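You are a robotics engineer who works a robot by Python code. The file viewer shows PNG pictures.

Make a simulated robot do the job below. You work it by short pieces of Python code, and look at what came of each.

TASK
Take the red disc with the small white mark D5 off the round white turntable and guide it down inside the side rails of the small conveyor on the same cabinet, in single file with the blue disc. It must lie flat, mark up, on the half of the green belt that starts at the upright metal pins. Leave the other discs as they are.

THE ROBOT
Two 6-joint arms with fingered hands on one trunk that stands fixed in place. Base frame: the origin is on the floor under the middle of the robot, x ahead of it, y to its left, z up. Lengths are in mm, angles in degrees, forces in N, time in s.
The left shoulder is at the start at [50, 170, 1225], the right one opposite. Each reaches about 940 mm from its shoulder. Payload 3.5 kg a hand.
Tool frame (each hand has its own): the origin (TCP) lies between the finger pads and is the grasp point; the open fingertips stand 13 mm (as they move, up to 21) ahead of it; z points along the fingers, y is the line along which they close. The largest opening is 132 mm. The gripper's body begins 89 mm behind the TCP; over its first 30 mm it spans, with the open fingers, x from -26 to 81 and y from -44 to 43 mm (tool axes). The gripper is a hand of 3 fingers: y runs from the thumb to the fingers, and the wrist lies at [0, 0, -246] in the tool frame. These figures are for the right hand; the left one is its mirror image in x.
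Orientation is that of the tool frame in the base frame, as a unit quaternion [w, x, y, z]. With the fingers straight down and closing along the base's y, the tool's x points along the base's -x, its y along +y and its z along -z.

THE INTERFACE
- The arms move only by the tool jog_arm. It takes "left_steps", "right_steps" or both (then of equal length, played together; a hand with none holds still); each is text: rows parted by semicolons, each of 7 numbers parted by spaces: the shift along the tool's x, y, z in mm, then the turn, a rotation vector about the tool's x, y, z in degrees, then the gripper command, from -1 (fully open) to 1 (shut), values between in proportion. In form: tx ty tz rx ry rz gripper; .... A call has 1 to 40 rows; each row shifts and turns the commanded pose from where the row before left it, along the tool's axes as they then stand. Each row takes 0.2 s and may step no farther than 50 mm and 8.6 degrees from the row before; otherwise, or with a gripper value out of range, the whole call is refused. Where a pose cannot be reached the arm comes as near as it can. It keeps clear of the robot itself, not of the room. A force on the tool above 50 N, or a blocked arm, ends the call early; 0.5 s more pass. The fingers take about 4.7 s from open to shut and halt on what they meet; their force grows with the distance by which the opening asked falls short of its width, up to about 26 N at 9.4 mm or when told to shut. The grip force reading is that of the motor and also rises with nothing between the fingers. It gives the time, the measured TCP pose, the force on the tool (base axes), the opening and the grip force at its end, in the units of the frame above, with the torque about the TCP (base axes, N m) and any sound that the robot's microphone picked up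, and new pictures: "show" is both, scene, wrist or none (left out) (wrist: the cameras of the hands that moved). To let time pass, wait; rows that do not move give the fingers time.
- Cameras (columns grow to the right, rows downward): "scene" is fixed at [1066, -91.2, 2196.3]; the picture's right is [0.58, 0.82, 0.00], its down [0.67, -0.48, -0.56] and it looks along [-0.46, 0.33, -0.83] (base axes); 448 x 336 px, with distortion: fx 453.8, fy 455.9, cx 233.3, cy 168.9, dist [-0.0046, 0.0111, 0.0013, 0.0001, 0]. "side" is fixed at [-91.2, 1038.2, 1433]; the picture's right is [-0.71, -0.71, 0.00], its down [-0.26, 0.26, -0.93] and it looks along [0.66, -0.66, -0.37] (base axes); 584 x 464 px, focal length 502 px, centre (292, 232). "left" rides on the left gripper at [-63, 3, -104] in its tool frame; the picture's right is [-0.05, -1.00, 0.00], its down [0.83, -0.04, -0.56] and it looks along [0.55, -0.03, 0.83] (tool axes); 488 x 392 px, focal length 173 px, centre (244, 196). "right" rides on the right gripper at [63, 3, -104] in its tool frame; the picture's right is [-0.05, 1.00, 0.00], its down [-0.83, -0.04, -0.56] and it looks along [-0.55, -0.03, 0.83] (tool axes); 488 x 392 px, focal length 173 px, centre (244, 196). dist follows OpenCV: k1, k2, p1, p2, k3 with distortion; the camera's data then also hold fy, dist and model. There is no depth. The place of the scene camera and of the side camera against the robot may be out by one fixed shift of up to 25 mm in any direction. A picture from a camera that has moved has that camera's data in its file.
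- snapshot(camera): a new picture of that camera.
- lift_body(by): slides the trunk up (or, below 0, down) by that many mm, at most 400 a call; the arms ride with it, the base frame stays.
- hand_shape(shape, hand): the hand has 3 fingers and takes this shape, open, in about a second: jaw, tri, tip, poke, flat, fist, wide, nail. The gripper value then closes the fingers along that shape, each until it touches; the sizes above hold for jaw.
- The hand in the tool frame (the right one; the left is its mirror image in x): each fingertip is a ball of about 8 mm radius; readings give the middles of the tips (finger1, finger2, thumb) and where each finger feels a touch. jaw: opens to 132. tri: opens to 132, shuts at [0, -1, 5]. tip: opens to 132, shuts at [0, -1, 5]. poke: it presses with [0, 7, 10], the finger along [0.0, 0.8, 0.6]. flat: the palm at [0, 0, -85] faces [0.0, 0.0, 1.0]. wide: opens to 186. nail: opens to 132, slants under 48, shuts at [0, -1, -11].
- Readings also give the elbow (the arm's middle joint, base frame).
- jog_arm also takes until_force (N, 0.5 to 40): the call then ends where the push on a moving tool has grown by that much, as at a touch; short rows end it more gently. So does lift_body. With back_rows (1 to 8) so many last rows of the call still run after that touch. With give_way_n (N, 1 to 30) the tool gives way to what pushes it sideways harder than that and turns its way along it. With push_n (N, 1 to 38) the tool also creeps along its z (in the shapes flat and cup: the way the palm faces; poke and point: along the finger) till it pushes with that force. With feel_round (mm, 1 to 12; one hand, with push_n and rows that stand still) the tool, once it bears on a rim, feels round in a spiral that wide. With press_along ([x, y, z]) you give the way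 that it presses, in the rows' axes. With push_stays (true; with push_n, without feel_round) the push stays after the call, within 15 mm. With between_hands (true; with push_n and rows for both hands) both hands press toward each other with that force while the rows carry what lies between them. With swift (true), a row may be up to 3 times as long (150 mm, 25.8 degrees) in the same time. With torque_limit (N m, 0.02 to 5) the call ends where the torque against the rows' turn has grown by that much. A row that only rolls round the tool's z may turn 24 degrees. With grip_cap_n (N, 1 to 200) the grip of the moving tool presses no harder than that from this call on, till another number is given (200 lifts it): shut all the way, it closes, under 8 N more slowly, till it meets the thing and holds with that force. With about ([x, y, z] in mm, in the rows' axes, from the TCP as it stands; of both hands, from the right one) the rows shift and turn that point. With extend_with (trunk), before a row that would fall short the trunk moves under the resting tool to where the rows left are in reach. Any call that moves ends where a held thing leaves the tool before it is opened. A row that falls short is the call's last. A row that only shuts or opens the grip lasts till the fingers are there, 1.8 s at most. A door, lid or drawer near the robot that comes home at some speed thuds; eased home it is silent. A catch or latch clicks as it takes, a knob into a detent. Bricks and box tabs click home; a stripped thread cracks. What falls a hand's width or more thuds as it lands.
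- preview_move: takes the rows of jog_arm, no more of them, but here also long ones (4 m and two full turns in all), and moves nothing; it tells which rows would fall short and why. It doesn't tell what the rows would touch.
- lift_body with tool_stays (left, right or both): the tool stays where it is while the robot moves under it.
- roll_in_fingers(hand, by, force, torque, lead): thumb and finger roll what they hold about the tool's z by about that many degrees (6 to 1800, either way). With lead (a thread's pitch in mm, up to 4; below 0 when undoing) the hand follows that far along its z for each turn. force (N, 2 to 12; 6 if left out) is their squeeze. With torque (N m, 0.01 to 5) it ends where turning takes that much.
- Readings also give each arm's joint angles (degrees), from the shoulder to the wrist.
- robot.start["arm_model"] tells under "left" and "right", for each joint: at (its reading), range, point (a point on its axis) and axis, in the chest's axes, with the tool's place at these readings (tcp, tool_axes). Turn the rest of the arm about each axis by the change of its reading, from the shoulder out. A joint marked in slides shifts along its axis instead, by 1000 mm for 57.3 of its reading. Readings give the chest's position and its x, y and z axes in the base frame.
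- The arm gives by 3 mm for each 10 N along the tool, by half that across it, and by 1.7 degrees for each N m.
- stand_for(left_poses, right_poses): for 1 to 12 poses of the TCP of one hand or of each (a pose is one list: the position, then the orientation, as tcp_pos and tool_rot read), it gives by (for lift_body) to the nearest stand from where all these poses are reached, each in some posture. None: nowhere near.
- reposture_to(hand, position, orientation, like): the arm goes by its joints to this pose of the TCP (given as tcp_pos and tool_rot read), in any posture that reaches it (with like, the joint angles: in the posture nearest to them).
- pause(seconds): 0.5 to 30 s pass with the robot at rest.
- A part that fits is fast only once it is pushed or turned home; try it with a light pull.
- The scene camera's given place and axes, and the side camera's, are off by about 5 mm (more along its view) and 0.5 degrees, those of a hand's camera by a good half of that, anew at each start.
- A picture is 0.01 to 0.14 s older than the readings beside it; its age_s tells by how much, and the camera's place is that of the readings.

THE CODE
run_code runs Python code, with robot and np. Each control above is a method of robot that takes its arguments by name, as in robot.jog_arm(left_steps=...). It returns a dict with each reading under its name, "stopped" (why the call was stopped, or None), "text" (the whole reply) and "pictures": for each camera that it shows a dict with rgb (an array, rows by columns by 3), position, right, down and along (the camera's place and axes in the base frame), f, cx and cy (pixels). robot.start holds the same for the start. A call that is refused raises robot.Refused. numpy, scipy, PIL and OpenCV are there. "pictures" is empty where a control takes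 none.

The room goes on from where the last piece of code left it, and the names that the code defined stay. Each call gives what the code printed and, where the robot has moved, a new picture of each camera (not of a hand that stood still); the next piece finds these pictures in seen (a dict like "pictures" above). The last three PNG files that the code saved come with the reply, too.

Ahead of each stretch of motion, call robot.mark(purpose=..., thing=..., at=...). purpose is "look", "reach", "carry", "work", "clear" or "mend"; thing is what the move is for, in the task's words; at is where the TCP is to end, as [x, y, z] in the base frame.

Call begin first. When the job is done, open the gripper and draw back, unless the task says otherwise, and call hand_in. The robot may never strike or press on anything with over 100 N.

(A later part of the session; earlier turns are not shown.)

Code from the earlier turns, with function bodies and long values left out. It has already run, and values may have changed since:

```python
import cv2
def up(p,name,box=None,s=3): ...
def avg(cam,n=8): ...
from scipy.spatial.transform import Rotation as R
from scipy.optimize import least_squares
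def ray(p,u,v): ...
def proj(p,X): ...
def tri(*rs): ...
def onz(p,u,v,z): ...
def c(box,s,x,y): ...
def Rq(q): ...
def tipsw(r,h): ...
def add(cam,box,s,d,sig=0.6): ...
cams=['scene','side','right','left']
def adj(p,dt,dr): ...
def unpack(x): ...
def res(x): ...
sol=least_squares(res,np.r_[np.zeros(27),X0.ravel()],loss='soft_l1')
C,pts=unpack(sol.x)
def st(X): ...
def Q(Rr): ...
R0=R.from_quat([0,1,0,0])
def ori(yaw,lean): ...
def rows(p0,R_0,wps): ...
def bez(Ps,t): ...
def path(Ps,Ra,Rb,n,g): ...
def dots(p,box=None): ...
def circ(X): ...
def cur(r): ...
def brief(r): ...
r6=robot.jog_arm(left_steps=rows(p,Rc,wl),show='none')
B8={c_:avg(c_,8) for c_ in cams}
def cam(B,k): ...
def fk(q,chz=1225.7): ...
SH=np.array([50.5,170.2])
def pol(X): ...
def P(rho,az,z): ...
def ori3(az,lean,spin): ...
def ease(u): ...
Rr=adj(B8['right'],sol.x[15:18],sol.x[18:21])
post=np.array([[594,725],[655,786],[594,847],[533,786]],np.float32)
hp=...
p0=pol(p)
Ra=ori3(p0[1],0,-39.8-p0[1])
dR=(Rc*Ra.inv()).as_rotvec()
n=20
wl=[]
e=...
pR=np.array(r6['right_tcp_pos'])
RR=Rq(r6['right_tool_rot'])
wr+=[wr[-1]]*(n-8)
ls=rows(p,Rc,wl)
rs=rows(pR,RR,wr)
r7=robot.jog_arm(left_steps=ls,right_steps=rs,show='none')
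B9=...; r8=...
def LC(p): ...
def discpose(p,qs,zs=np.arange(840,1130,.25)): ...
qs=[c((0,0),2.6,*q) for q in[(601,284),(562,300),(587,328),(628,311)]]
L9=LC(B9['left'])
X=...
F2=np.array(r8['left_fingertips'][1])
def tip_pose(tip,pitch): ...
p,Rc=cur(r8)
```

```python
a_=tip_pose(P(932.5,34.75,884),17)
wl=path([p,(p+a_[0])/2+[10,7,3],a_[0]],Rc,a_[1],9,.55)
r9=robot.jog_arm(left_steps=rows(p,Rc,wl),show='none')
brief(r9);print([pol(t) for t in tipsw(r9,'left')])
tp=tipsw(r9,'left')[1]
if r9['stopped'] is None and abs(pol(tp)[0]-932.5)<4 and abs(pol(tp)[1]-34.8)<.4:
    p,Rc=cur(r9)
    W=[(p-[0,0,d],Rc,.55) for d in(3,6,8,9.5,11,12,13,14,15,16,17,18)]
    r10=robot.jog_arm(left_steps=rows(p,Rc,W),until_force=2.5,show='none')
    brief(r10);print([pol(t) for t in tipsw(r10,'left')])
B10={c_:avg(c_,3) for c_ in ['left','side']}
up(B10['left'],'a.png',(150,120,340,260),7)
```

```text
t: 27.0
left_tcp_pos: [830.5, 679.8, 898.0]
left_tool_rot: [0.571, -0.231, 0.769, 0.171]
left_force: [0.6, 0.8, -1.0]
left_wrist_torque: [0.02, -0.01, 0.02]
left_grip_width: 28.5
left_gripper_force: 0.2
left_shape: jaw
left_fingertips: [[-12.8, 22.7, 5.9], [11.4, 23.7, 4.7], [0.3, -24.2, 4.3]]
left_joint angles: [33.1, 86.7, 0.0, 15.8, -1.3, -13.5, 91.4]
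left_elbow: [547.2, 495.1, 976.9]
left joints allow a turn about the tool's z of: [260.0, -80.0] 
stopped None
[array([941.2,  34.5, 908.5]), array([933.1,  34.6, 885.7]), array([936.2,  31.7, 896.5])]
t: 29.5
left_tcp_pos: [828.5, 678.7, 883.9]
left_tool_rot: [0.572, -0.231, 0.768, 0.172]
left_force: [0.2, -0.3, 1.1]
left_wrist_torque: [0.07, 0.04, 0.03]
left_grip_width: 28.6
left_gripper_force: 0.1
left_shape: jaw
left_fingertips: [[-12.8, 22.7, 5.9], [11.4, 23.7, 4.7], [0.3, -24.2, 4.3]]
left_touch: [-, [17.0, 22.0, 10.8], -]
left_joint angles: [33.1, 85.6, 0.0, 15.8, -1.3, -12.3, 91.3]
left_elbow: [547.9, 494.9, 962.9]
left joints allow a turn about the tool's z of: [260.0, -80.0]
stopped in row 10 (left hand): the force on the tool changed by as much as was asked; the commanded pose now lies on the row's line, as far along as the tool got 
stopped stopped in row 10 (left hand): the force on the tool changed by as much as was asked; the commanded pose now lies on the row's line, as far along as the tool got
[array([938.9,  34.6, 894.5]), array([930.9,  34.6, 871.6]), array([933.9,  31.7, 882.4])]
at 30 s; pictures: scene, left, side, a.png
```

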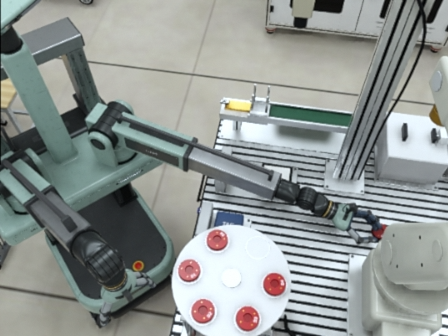

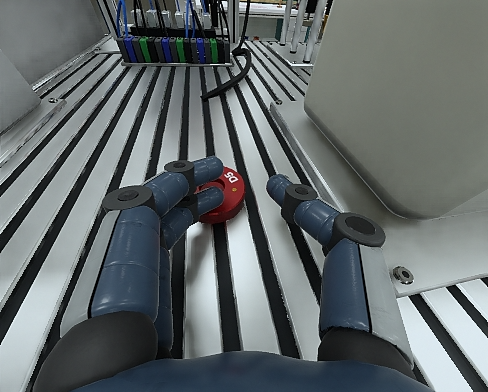

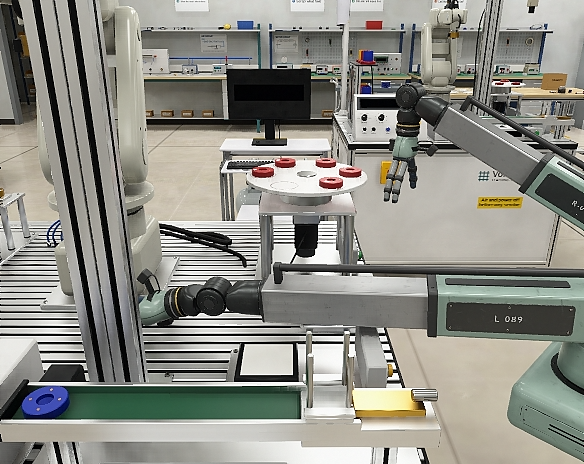

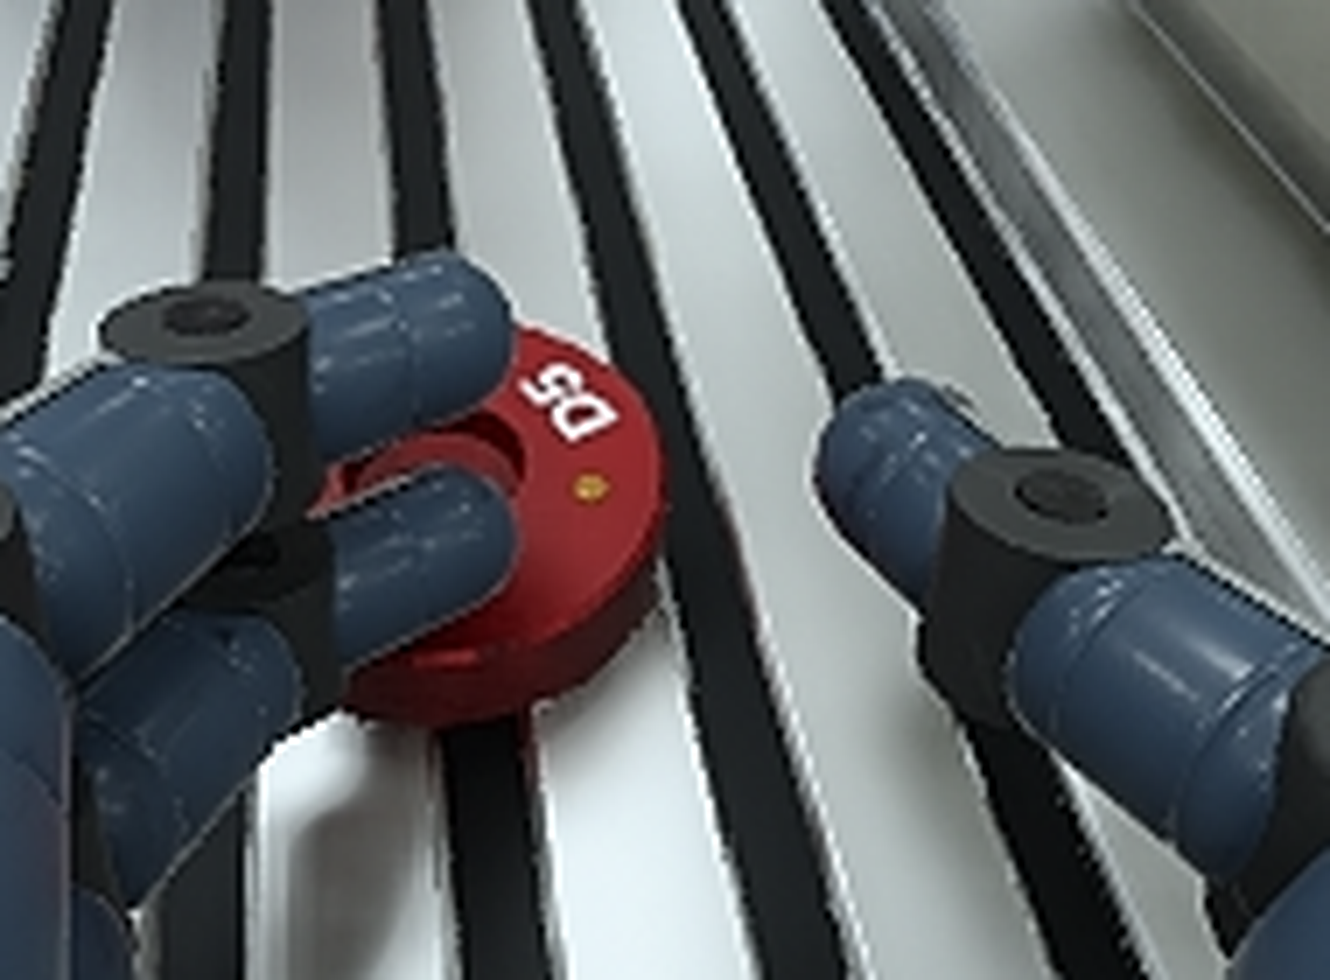

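```python
robot.mark(purpose='mend',thing='red disc D5',at=[645.0,470.0,884.0])
p,Rc=cur(r10);dv=np.array([-0.68,-0.733,0])
W=[(p+dv*d,Rc,.55) for d in(0,0,2,6,12,19,26,33,40)]
r11=robot.jog_arm(left_steps=rows(p,Rc,W),push_n=3,press_along=Rc.inv().apply([0,0,-1]).tolist(),show='none')
brief(r11);print([pol(t) for t in tipsw(r11,'left')])
B11={c_:avg(c_,3) for c_ in ['left']}
up(B11['left'],'a.png',(150,120,340,260),7)
```

```text
t: 31.9
left_tcp_pos: [800.4, 650.2, 884.1]
left_tool_rot: [0.572, -0.23, 0.768, 0.172]
left_force: [0.8, 0.4, 2.6]
left_wrist_torque: [0.08, -0.03, -0.04]
left_grip_width: 28.9
left_gripper_force: 0.0
left_shape: jaw
left_fingertips: [[-12.8, 22.7, 5.9], [11.4, 23.7, 4.7], [0.3, -24.2, 4.3]]
left_touch: [-, [16.9, 22.4, 13.0], -]
left_joint angles: [32.3, 85.2, 0.0, 13.6, -5.2, -11.9, 95.3]
left_elbow: [518.2, 469.5, 960.9]
left joints allow a turn about the tool's z of: [270.0, -80.0] 
stopped None
[array([899.7,  34.1, 894.7]), array([891.6,  34.1, 871.9]), array([895. ,  31.1, 882.6])]
at 32 s; pictures: scene, left, side, a.png
```

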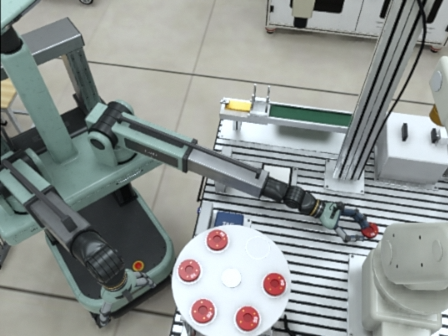

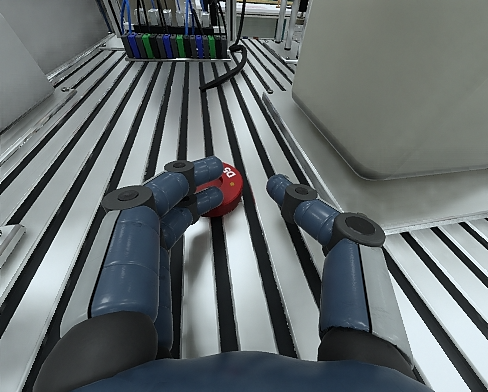

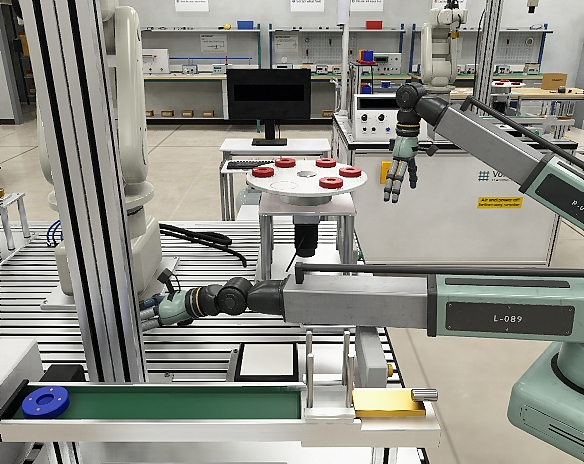

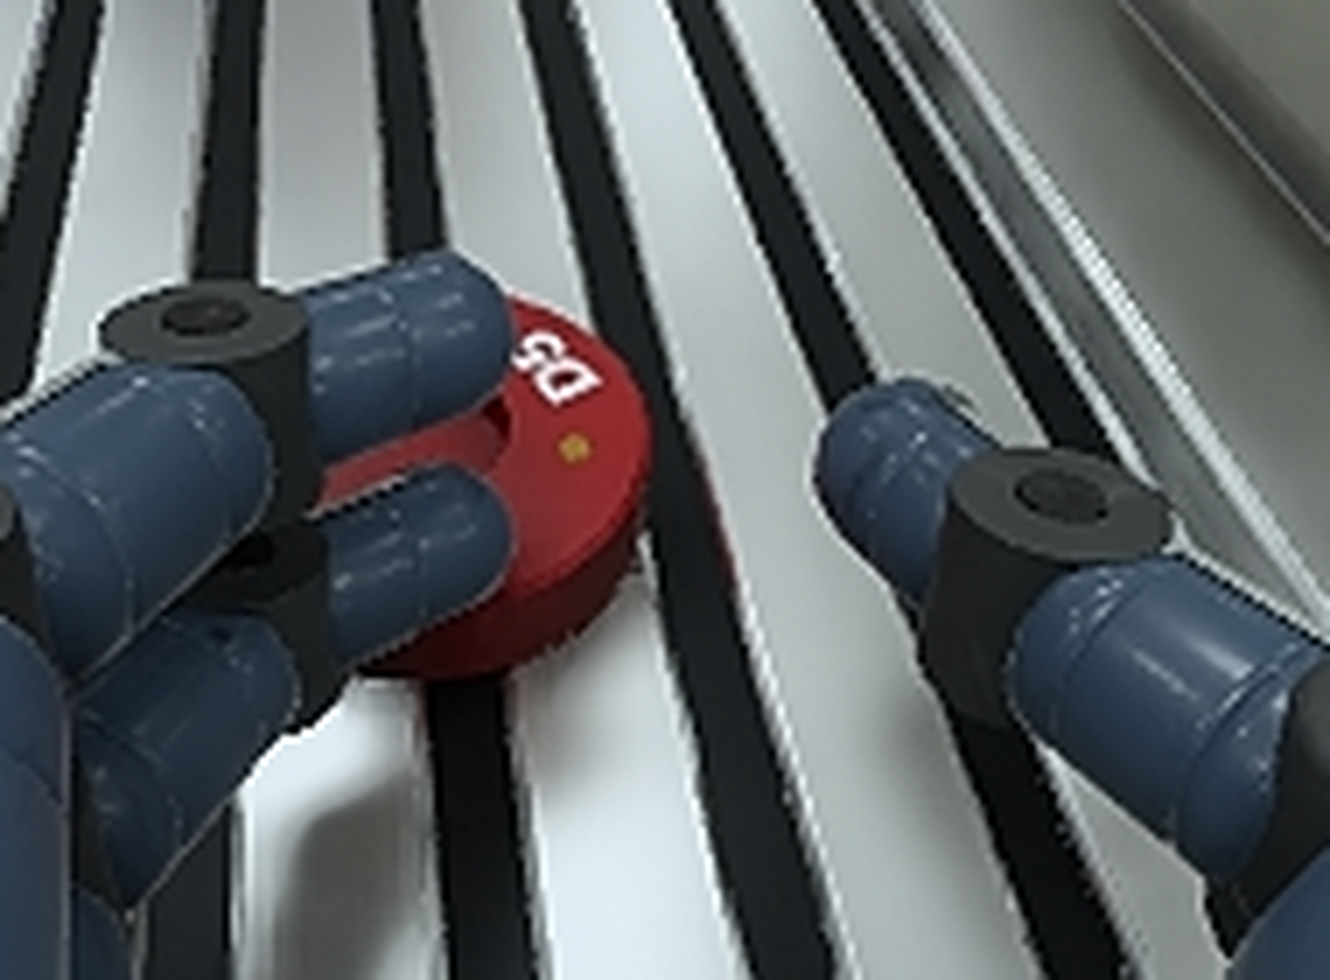

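```python
def fitc(X,r=28.0,x0=None):
    s=least_squares(lambda c_:np.linalg.norm(X[:,:2]-c_,axis=1)-r,x0);return s.x,s.fun.round(1)
L10=LC(B10['left']);L11=LC(B11['left'])
c10=fitc(np.array([onz(L10,*c((150,120),7,*q),864) for q in[(520,325),(600,358),(650,415),(664,480),(640,555),(570,622),(480,655),(400,662)]]),27.5,[828,711])
c11=fitc(np.array([onz(L11,*c((150,120),7,*q),864) for q in[(515,297),(590,330),(638,385),(651,440),(625,515),(560,578),(490,610)]]),27.5,[804,686])
print(c10,c11,onz(L11,*c((150,120),7,573,447),864)-onz(L10,*c((150,120),7,590,487),864))
p,Rc=cur(r11);t0=tipsw(r11,'left')[1];tc=np.r_[c11[0],0];print(t0,pol(tc))
W=[(*tip_pose(np.r_[(t0+(tc-t0)*f)[:2],z],17+9*f),.55) for f,z in((0,875),(.15,878),(.45,879),(.75,879),(.93,878),(1,876.5))]
pv=robot.preview_move(left_steps=rows(p,Rc,W))['text'];print(pv)
if pv.startswith('every') and np.linalg.norm(c11[0]-[804,686])<4:
    r12=robot.jog_arm(left_steps=rows(p,Rc,W),show='none');print(tipsw(r12,'left')[1])
    p,Rc=cur(r12)
    r13=robot.jog_arm(left_steps=rows(p,Rc,[(p-[0,0,d],Rc,.55) for d in(2,4,5.5,7,8,9,10,11,12,13)]),until_force=2.5,show='none')
    brief(r13);print(tipsw(r13,'left'))
    B13={c_:avg(c_,3) for c_ in ['left']}
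    up(B13['left'],'a.png',(150,120,340,260),7)
```

```text
(array([828.77, 710.1 ]), array([-0.3,  0.3,  0. , -0.2, -0. ,  0.2, -0. , -0.1])) (array([805.12, 684.73]), array([ 0.3,  0.2, -0. , -0.2, -0.3,  0.1,  0.5])) [-23.4 -24.2   0. ]
[788.39 670.68 871.86] [913.3  34.3   0. ]
every row is in reach
left fingertips at the last pose, as now bent (base frame): [[816.0, 689.0, 895.0], [807.0, 683.0, 874.0], [836.0, 646.0, 885.0]]
[806.88 682.4  873.76]
t: 34.8
left_tcp_pos: [819.4, 664.9, 884.6]
left_tool_rot: [0.508, -0.238, 0.815, 0.147]
left_force: [0.9, 0.9, 0.6]
left_wrist_torque: [0.03, -0.01, -0.02]
left_grip_width: 28.8
left_gripper_force: 0.1
left_shape: jaw
left_fingertips: [[-12.8, 22.7, 5.9], [12.1, 23.2, 4.9], [0.3, -24.2, 4.3]]
left_touch: [-, [16.0, 21.9, 14.1], -]
left_joint angles: [32.8, 88.8, 0.0, 15.7, 1.0, -24.8, 89.1]
left_elbow: [547.2, 492.7, 1000.1]
left joints allow a turn about the tool's z of: [260.0, -80.0]
stopped in row 4 (left hand): the force on the tool changed by as much as was asked; the commanded pose now lies on the row's line, as far along as the tool got 
stopped stopped in row 4 (left hand): the force on the tool changed by as much as was asked; the commanded pose now lies on the row's line, as far along as the tool got
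[[816.43 689.94 893.44]
 [806.17 683.94 871.53]
 [835.54 646.48 882.49]]
at 35 s; pictures: scene, left, side, a.png
```

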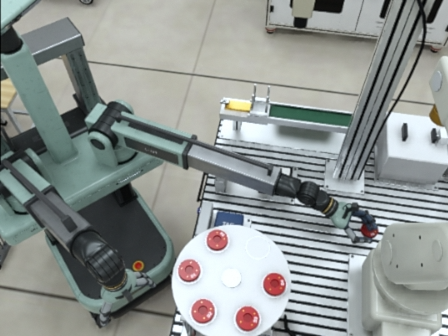

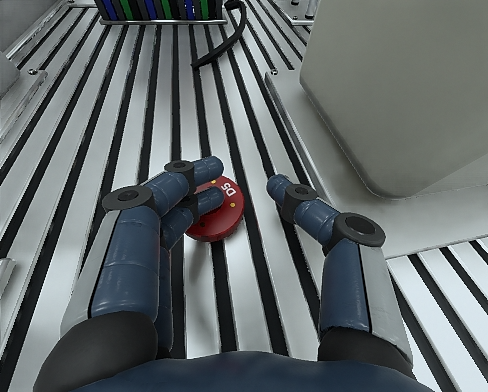

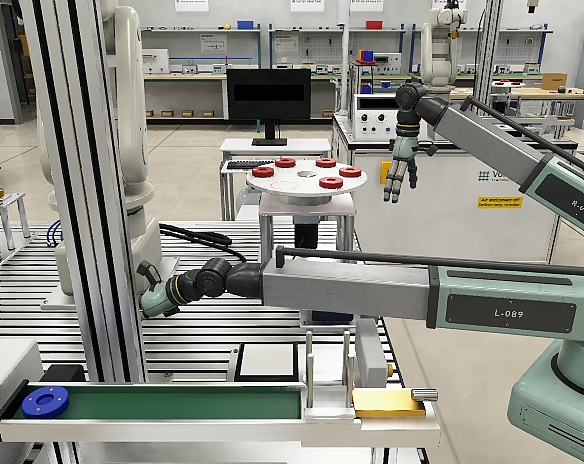

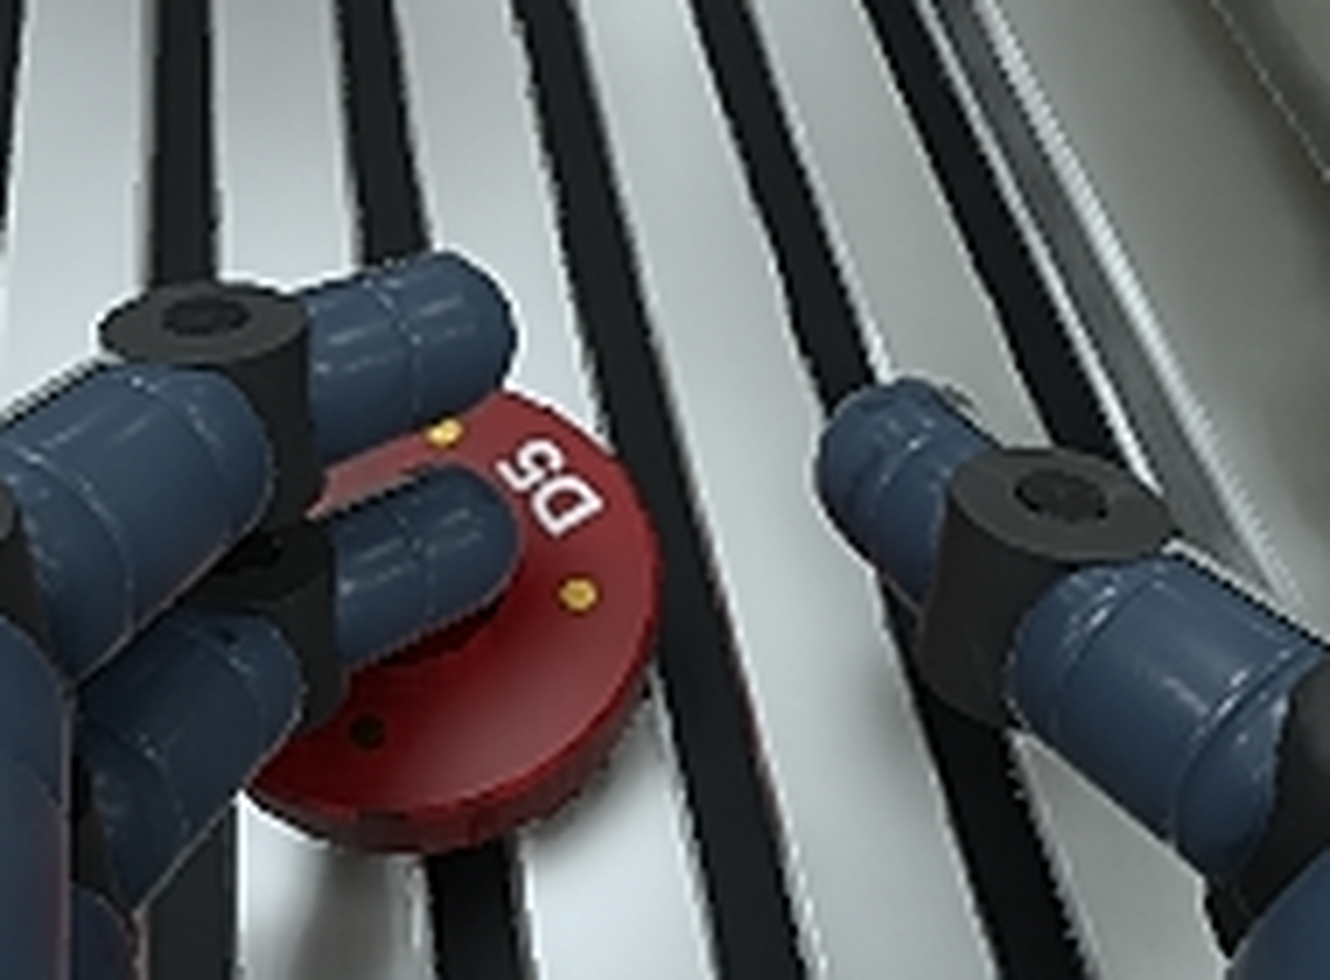

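```python
def drag(r,dist,pitch0,pitch1,n,f=4):
    p,Rc=cur(r);t0=p+Rc.apply(F2);dv=np.array([641,497,t0[2]])-t0;dv/=np.linalg.norm(dv)
    dR=Rc*tip_pose(t0,pitch0)[1].inv()
    W=[(p,Rc,.55)]*2
    for i in range(1,n+1):
        e=ease(i/n);t=t0+dv*dist*e;Rn=dR*tip_pose(t,pitch0+(pitch1-pitch0)*e)[1];W.append((t-Rn.apply(F2),Rn,.55))
    return robot.jog_arm(left_steps=rows(p,Rc,W),push_n=f,press_along=Rc.inv().apply([0,0,-1]).tolist(),show='none')
r14=drag(r13,120,26,35,18)
brief(r14);print(tipsw(r14,'left'))
B14={c_:avg(c_,3) for c_ in ['left']}
up(B14['left'],'a.png',(150,120,340,260),7)
```

```text
t: 39.4
left_tcp_pos: [739.8, 573.7, 871.1]
left_tool_rot: [0.446, -0.229, 0.856, 0.123]
left_force: [1.0, 1.2, 6.4]
left_wrist_torque: [0.16, -0.01, -0.06]
left_grip_width: 29.2
left_gripper_force: 0.1
left_shape: jaw
left_fingertips: [[-12.8, 22.7, 5.9], [12.1, 23.2, 4.9], [0.3, -24.2, 4.3]]
left_touch: [-, [16.5, 21.8, 14.6], -]
left_joint angles: [30.3, 90.3, 0.0, 10.2, -0.2, -35.2, 89.9]
left_elbow: [477.8, 422.7, 1013.0]
left joints allow a turn about the tool's z of: [260.0, -80.0] 
stopped None
[[738.94 599.4  878.37]
 [725.61 592.38 858.52]
 [754.85 554.47 868.24]]
at 39 s; pictures: scene, left, side, a.png
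```

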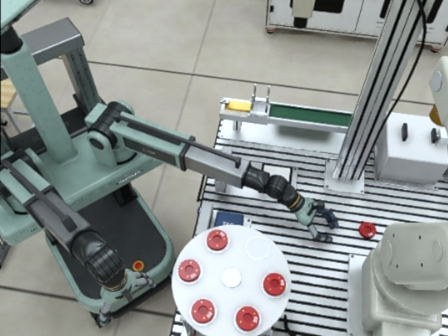

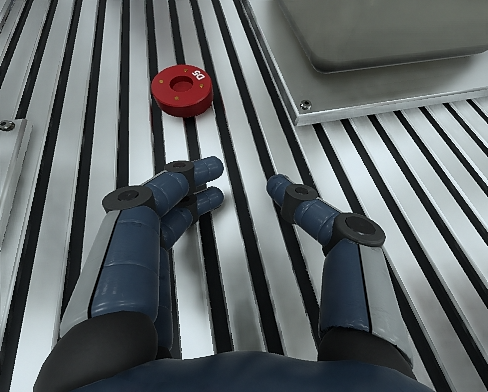

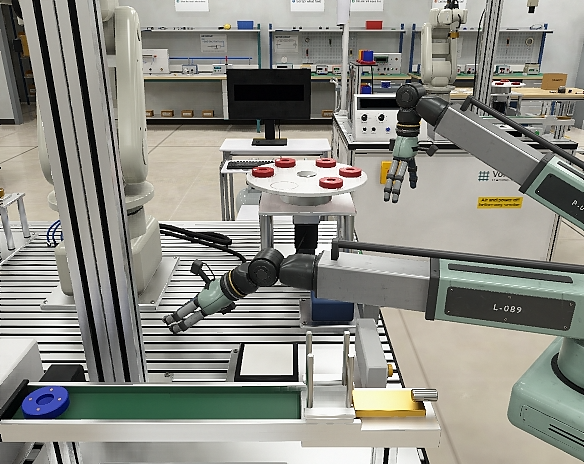

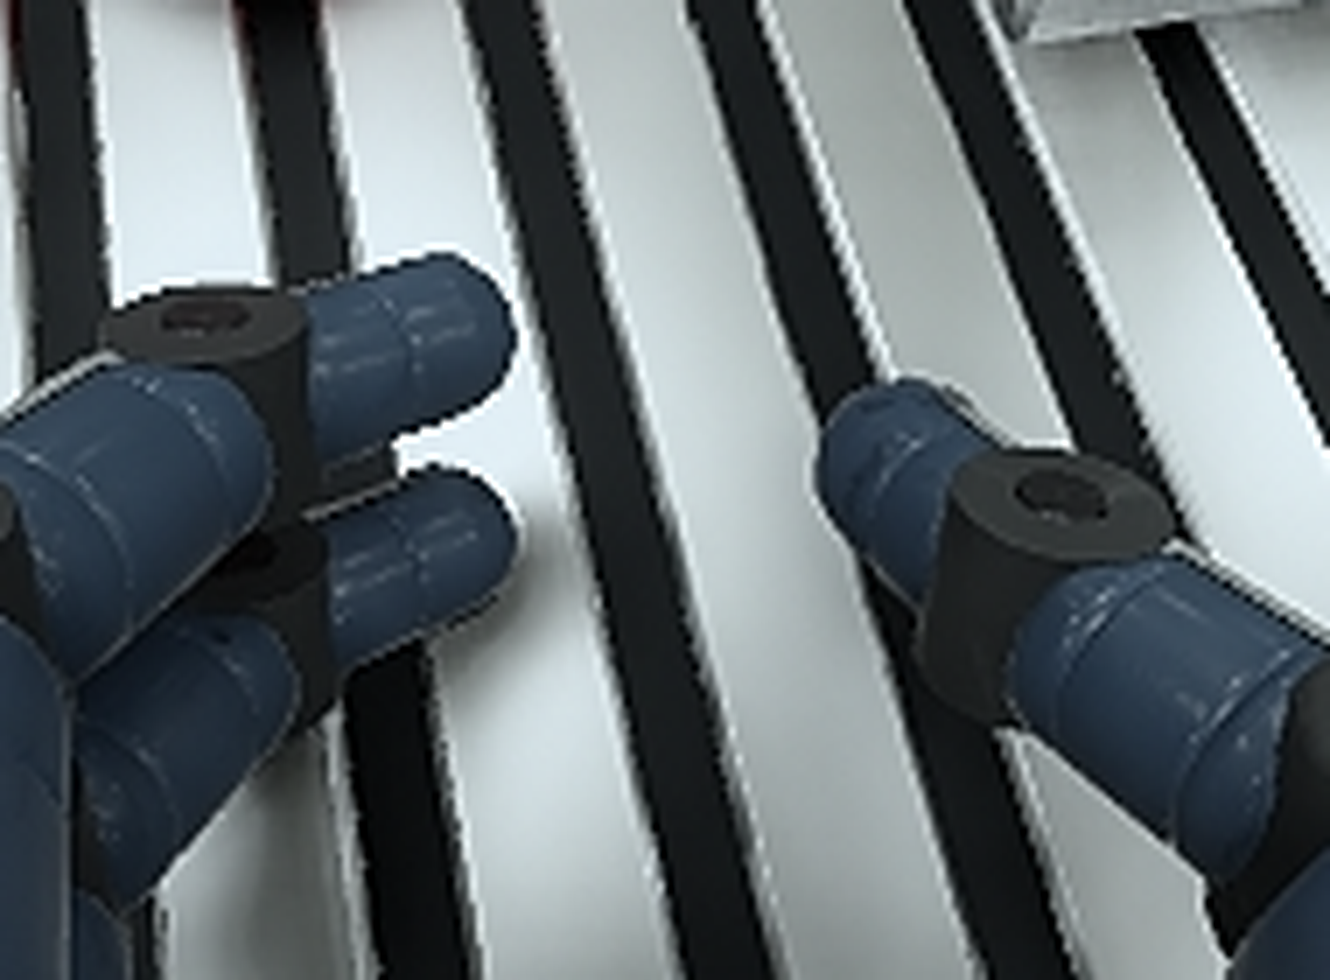

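```python
up(B14['left'],'a.png',(145,58,220,124),16)
L14=LC(B14['left']);D=dots(L14,(145,58,220,124));print(D)
X=np.array([onz(L14,*d,864) for d,a in D]);print(X,X.mean(0),pol(X.mean(0)))
```

```text
[(array([161.38,  81.62]), np.int32(8)), (array([201.5,  86. ]), np.int32(4)), (array([176.5,  98. ]), np.int32(6))]
[[792.8 698.8 864. ]
 [809.5 664.4 864. ]
 [784.3 673.4 864. ]] [795.53 678.87 864.  ] [902.1  34.3 864. ]
at 39 s; pictures: a.png
```

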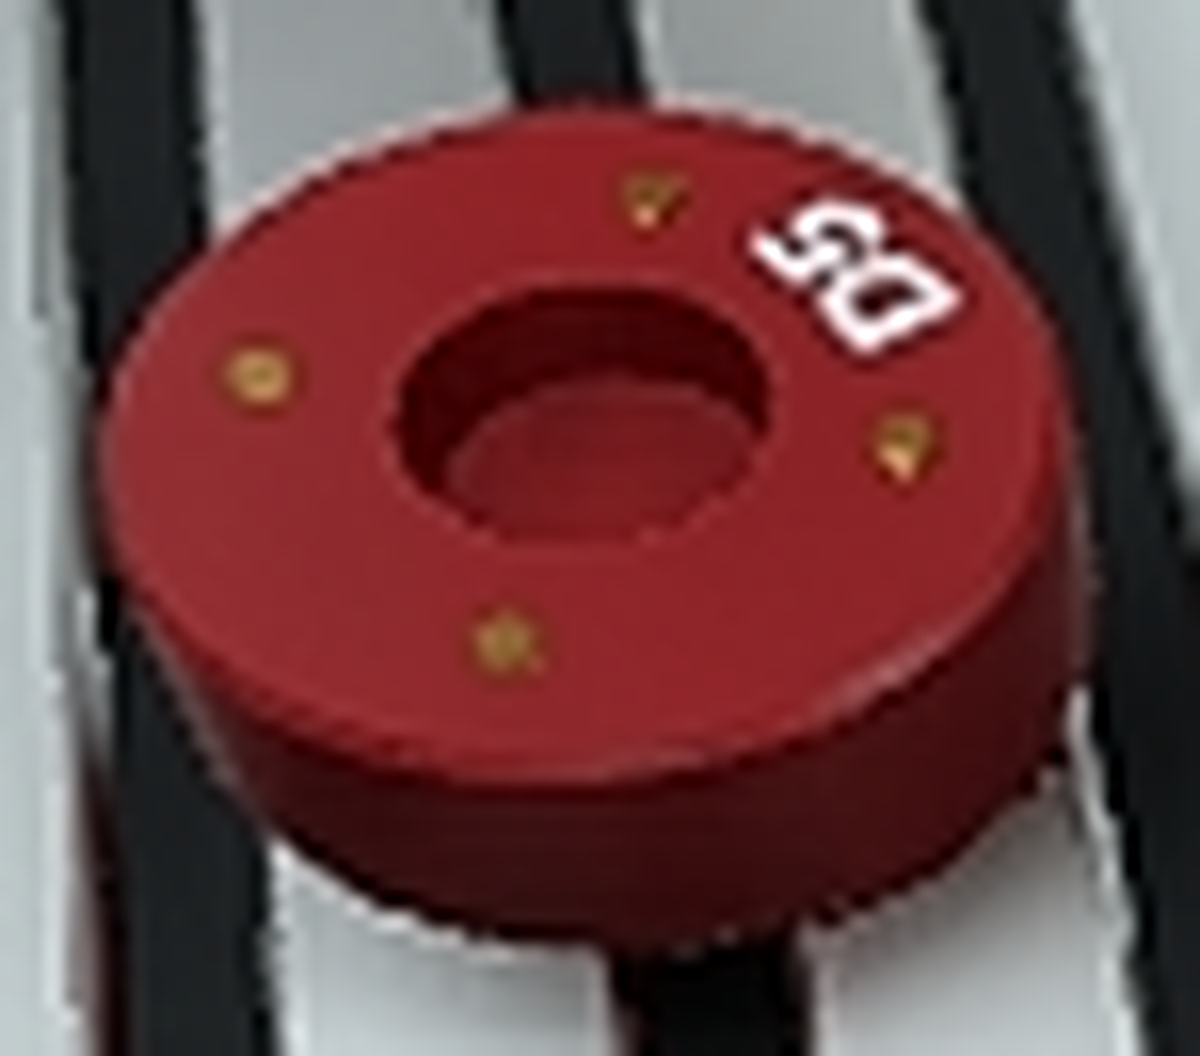

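```python
DC=(X[0]+X[1])/2;print(DC,pol(DC))
MM=np.array([6,0,4.6])
def hook_pose(m,pitch,roll=10.5):
    d=m[:2]-SH;az=np.degrees(np.arctan2(d[1],d[0]))
    Rr_=ori3(az,90-pitch,0)*R.from_euler('z',roll,degrees=True);return m-Rr_.apply(MM),Rr_
azD=np.degrees(np.arctan2(*(DC[:2]-SH)[::-1]))
p,Rc=cur(r14);h=hook_pose(P(930,azD,872),18.6);GO=-0.08
wl=path([p,p+[3,3,28],(p+h[0])/2+[15,15,18],h[0]+[-4,-3,14],h[0]],Rc,h[1],12,GO)
h2=hook_pose(P(930,azD,860),18.6);pw=pol(h2[0]+h2[1].apply([0,0,-246]));print(pw,1010.2+(pw[2]-1010.2)*423/pw[0]-35-925)
pv=robot.preview_move(left_steps=rows(p,Rc,wl+[(*h2,GO)]))['text'];print(pv)
if pv.startswith('every'):
    robot.mark(purpose='mend',thing='red disc D5',at=h2[0].tolist())
    r15=robot.jog_arm(left_steps=rows(p,Rc,wl),show='none')
    brief(r15);print([pol(t) for t in tipsw(r15,'left')])
    B15={c_:avg(c_,3) for c_ in ['left']}
    up(B15['left'],'a.png',(150,120,340,280),7)
```

```text
[801.15 681.6  864.  ] [908.3  34.3 864. ]
[694.4  34.2 945.5] 10.787413594470081
every row is in reach
left fingertips at the last pose, as now bent (base frame): [[815.0, 714.0, 876.0], [805.0, 713.0, 854.0], [833.0, 673.0, 858.0]]
t: 42.4
left_tcp_pos: [817.0, 690.5, 875.1]
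left_tool_rot: [0.537, -0.171, 0.797, 0.218]
left_force: [0.4, 0.7, -0.4]
left_wrist_torque: [-0.05, 0.0, 0.0]
left_grip_width: 72.4
left_gripper_force: 0.0
left_shape: jaw
left_fingertips: [[-11.9, 43.2, 6.1], [11.3, 44.9, 5.7], [0.0, -44.8, 4.2]]
left_joint angles: [34.1, 85.7, 0.0, 15.8, -0.4, -14.8, 80.5]
left_elbow: [542.1, 503.5, 965.0]
left joints allow a turn about the tool's z of: [250.0, -90.0] 
stopped None
[array([939.3,  36.6, 891.2]), array([931.8,  37. , 870.1]), array([928.9,  31.4, 866.4])]
at 42 s; pictures: scene, left, side, a.png
```

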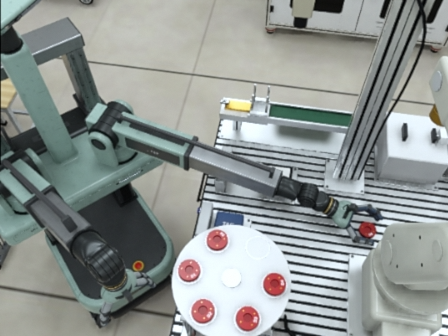

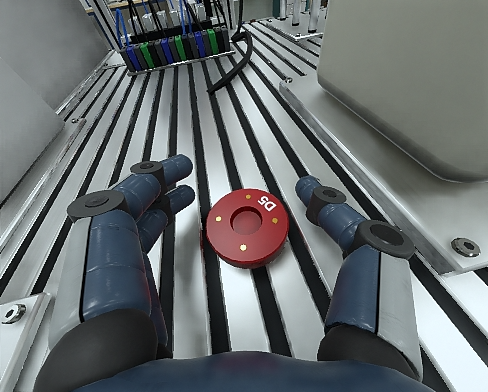

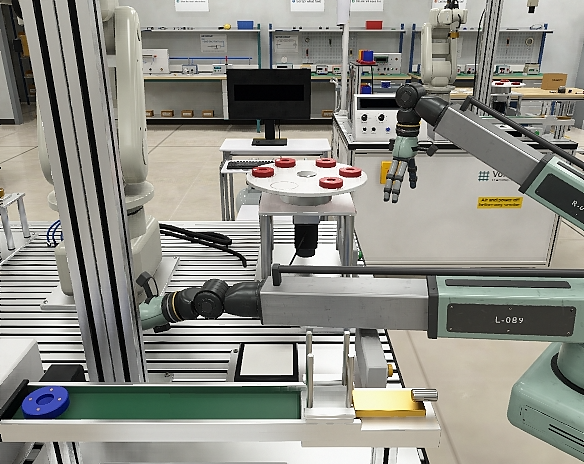

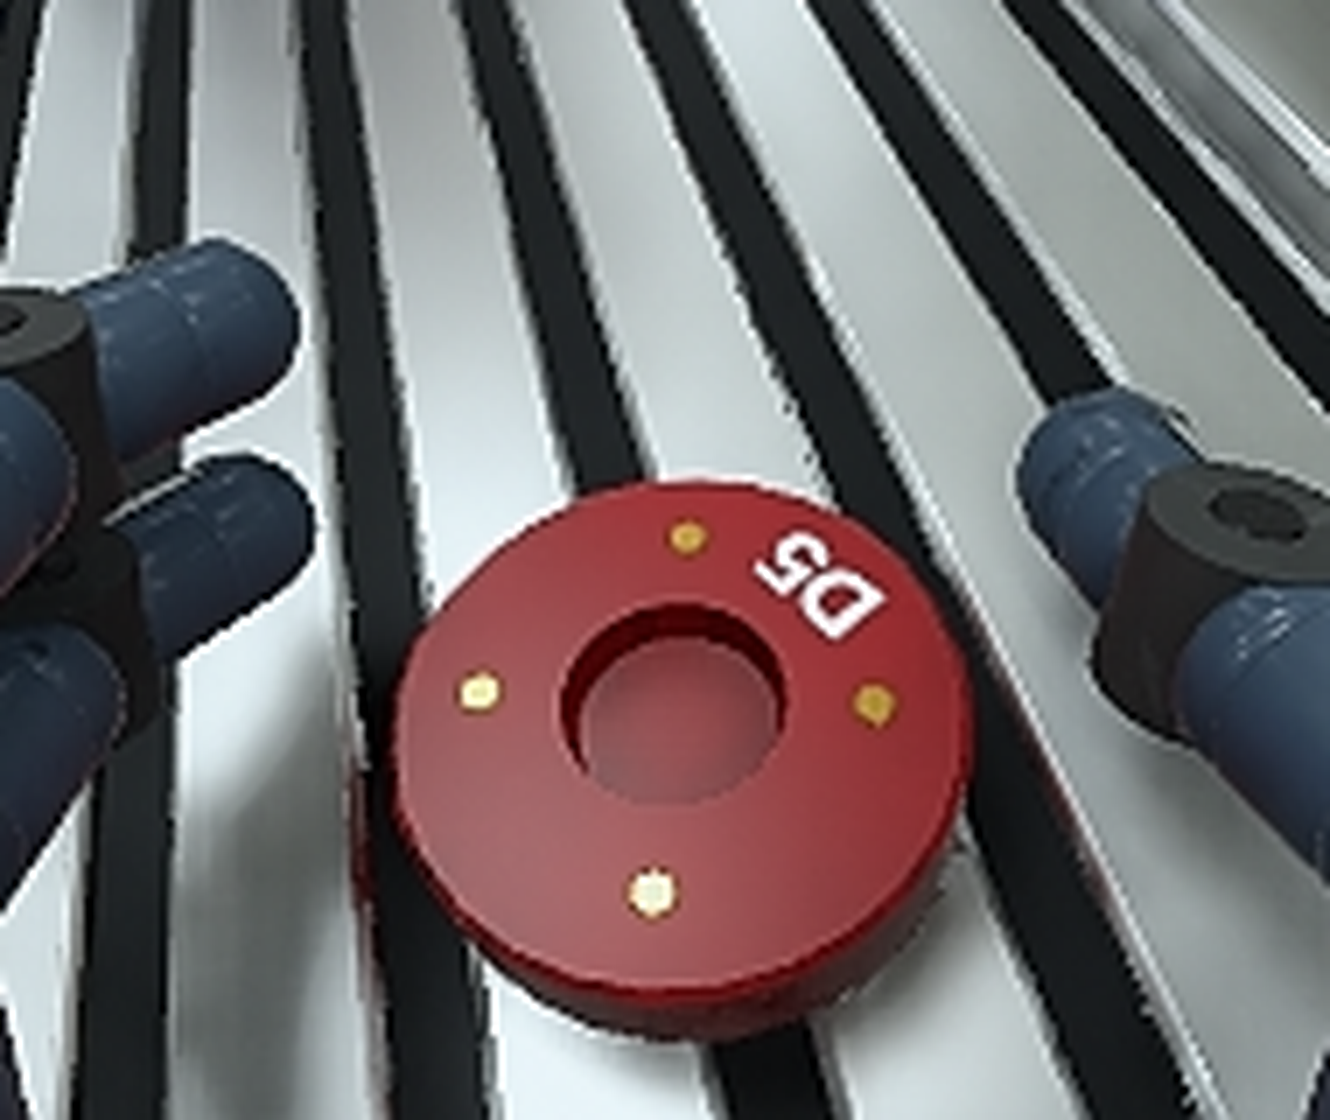

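```python
p,Rc=cur(r15);GH=0.34
W=[(p-[0,0,d],Rc,g) for d,g in((2.5,GO),(4.5,GO),(6,GH),(6,GH))]
r16=robot.jog_arm(left_steps=rows(p,Rc,W),grip_cap_n=4,show='none')
brief(r16);print([pol(t) for t in tipsw(r16,'left')])
B16={c_:avg(c_,3) for c_ in ['left']}
up(B16['left'],'a.png',(150,120,340,280),7)
def disc_now(B,z=864,box=(150,60,340,300)):
    L=LC(B['left']);D=[d for d in dots(L,box) if d[1]>=3];X=np.array([onz(L,*d,z) for d,a in D]);return X
print(disc_now(B15),disc_now(B16))
```

```text
t: 44.0
left_tcp_pos: [816.0, 692.3, 868.2]
left_tool_rot: [0.537, -0.172, 0.797, 0.218]
left_force: [-0.3, -0.6, -0.3]
left_wrist_torque: [-0.01, 0.03, -0.02]
left_grip_width: 44.1
left_gripper_force: 0.1
left_shape: jaw
left_fingertips: [[-11.7, 30.0, 6.3], [12.8, 30.3, 5.0], [0.5, -31.2, 4.4]]
left_joint angles: [34.3, 85.2, 0.0, 15.8, 0.0, -14.3, 80.0]
left_elbow: [541.2, 504.2, 960.8]
left joints allow a turn about the tool's z of: [250.0, -90.0] 
stopped None
[array([938.4,  36. , 881.9]), array([929.5,  36.3, 859.6]), array([929.3,  32.4, 861.2])]
[[817.5 690.2 864. ]
 [808.8 664.4 864. ]
 [790.2 697.6 864. ]] [[815.9 691.2 864. ]
 [790.1 699.4 864. ]
 [807.7 665.4 864. ]]
at 44 s; pictures: scene, left, side, a.png
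```

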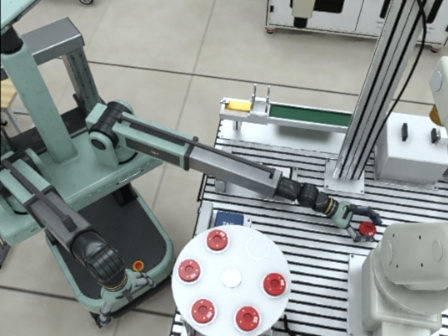

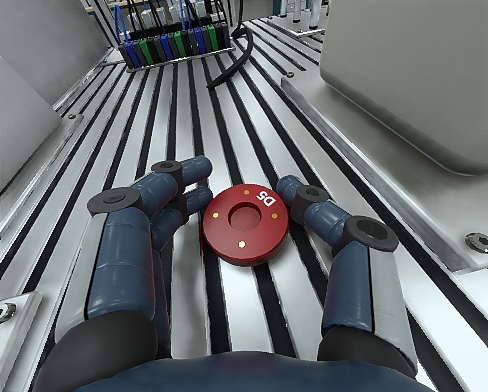

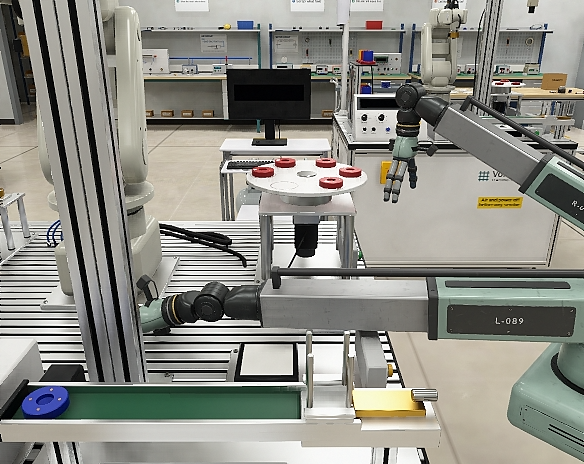

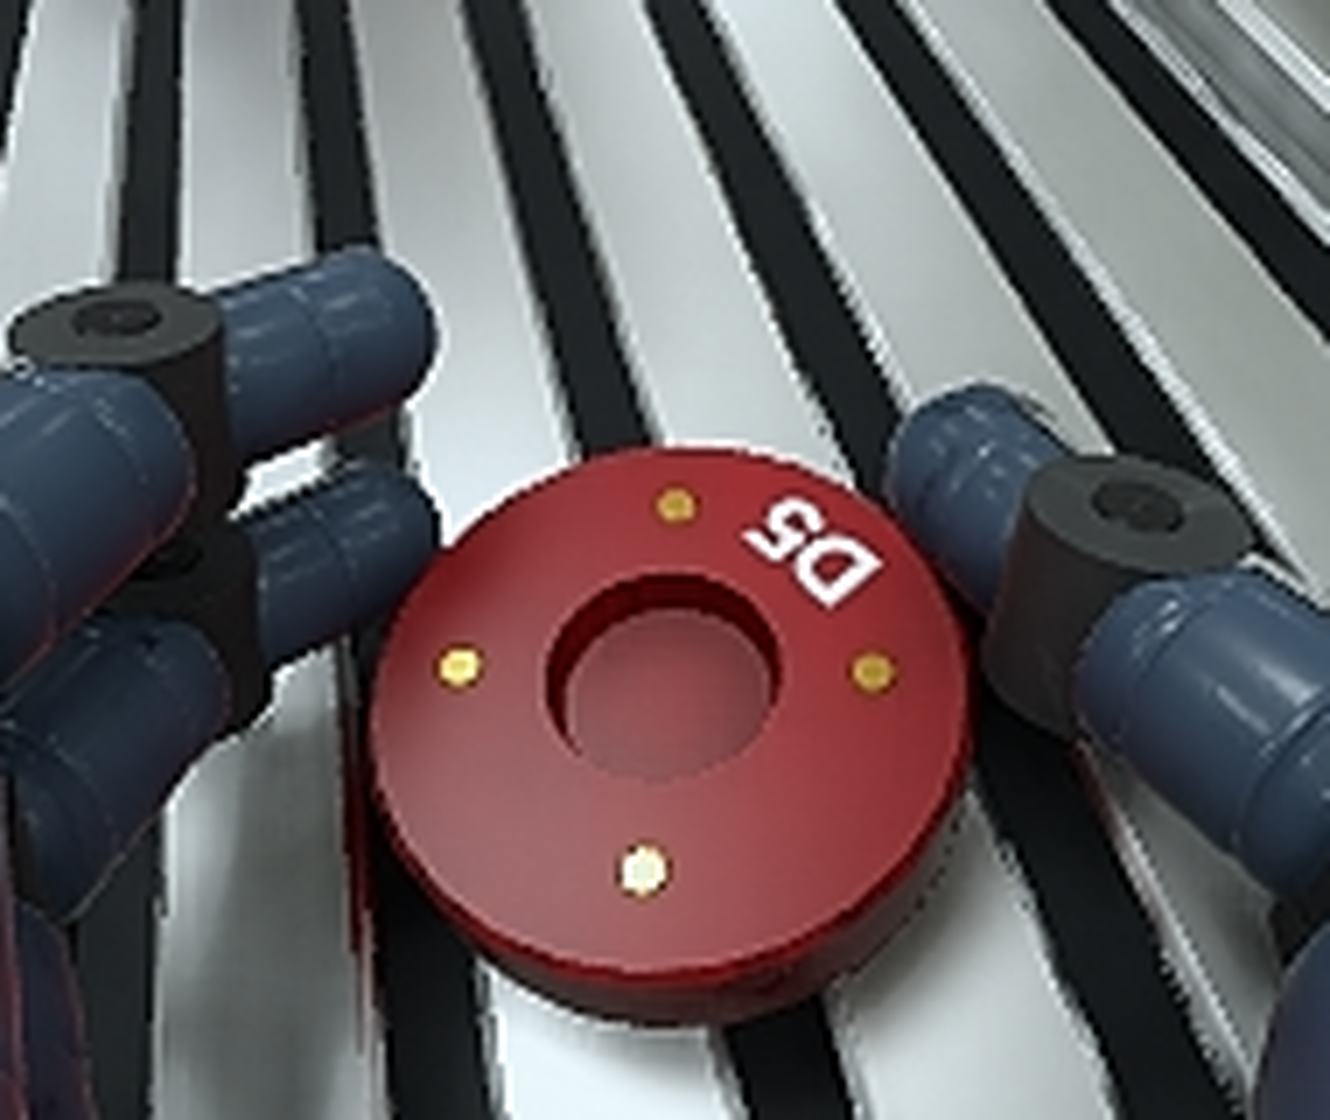

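```python
END=P(692,29.3,862)
def pull(r,frac,pitch0,pitch1,n,dz):
    p,Rc=cur(r);t0=p+Rc.apply(MM);dv=(END-t0)*frac;dv[2]=0
    dR=Rc*hook_pose(t0,pitch0)[1].inv();W=[]
    for i in range(1,n+1):
        e=ease(i/n);t=t0+dv*e+[0,0,dz*min(1,i/3)];Rn=dR*hook_pose(t,pitch0+(pitch1-pitch0)*e)[1];W.append((t-Rn.apply(MM),Rn,GH))
    return robot.jog_arm(left_steps=rows(p,Rc,W),show='none')
robot.mark(purpose='mend',thing='red disc D5',at=hook_pose(END,32)[0].tolist())
r17=pull(r16,.33,18.6,23,9,1.5)
brief(r17);print([pol(t) for t in tipsw(r17,'left')])
B17={c_:avg(c_,3) for c_ in ['left']}
up(B17['left'],'a.png',(150,120,340,280),7)
```

```text
t: 46.4
left_tcp_pos: [763.3, 631.5, 870.2]
left_tool_rot: [0.51, -0.165, 0.82, 0.2]
left_force: [0.9, 0.7, 0.6]
left_wrist_torque: [0.0, -0.02, 0.02]
left_grip_width: 43.7
left_gripper_force: 0.1
left_shape: jaw
left_fingertips: [[-11.9, 29.3, 5.6], [12.8, 30.3, 5.0], [0.4, -30.6, 3.9]]
left_joint angles: [32.9, 86.4, 0.0, 11.7, 0.2, -19.9, 79.7]
left_elbow: [489.4, 454.2, 974.8]
left joints allow a turn about the tool's z of: [250.0, -90.0] 
stopped None
[array([861.4,  34.7, 883.4]), array([851.4,  35.1, 861.5]), array([850.8,  30.9, 863.4])]
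at 46 s; pictures: scene, left, side, a.png
```

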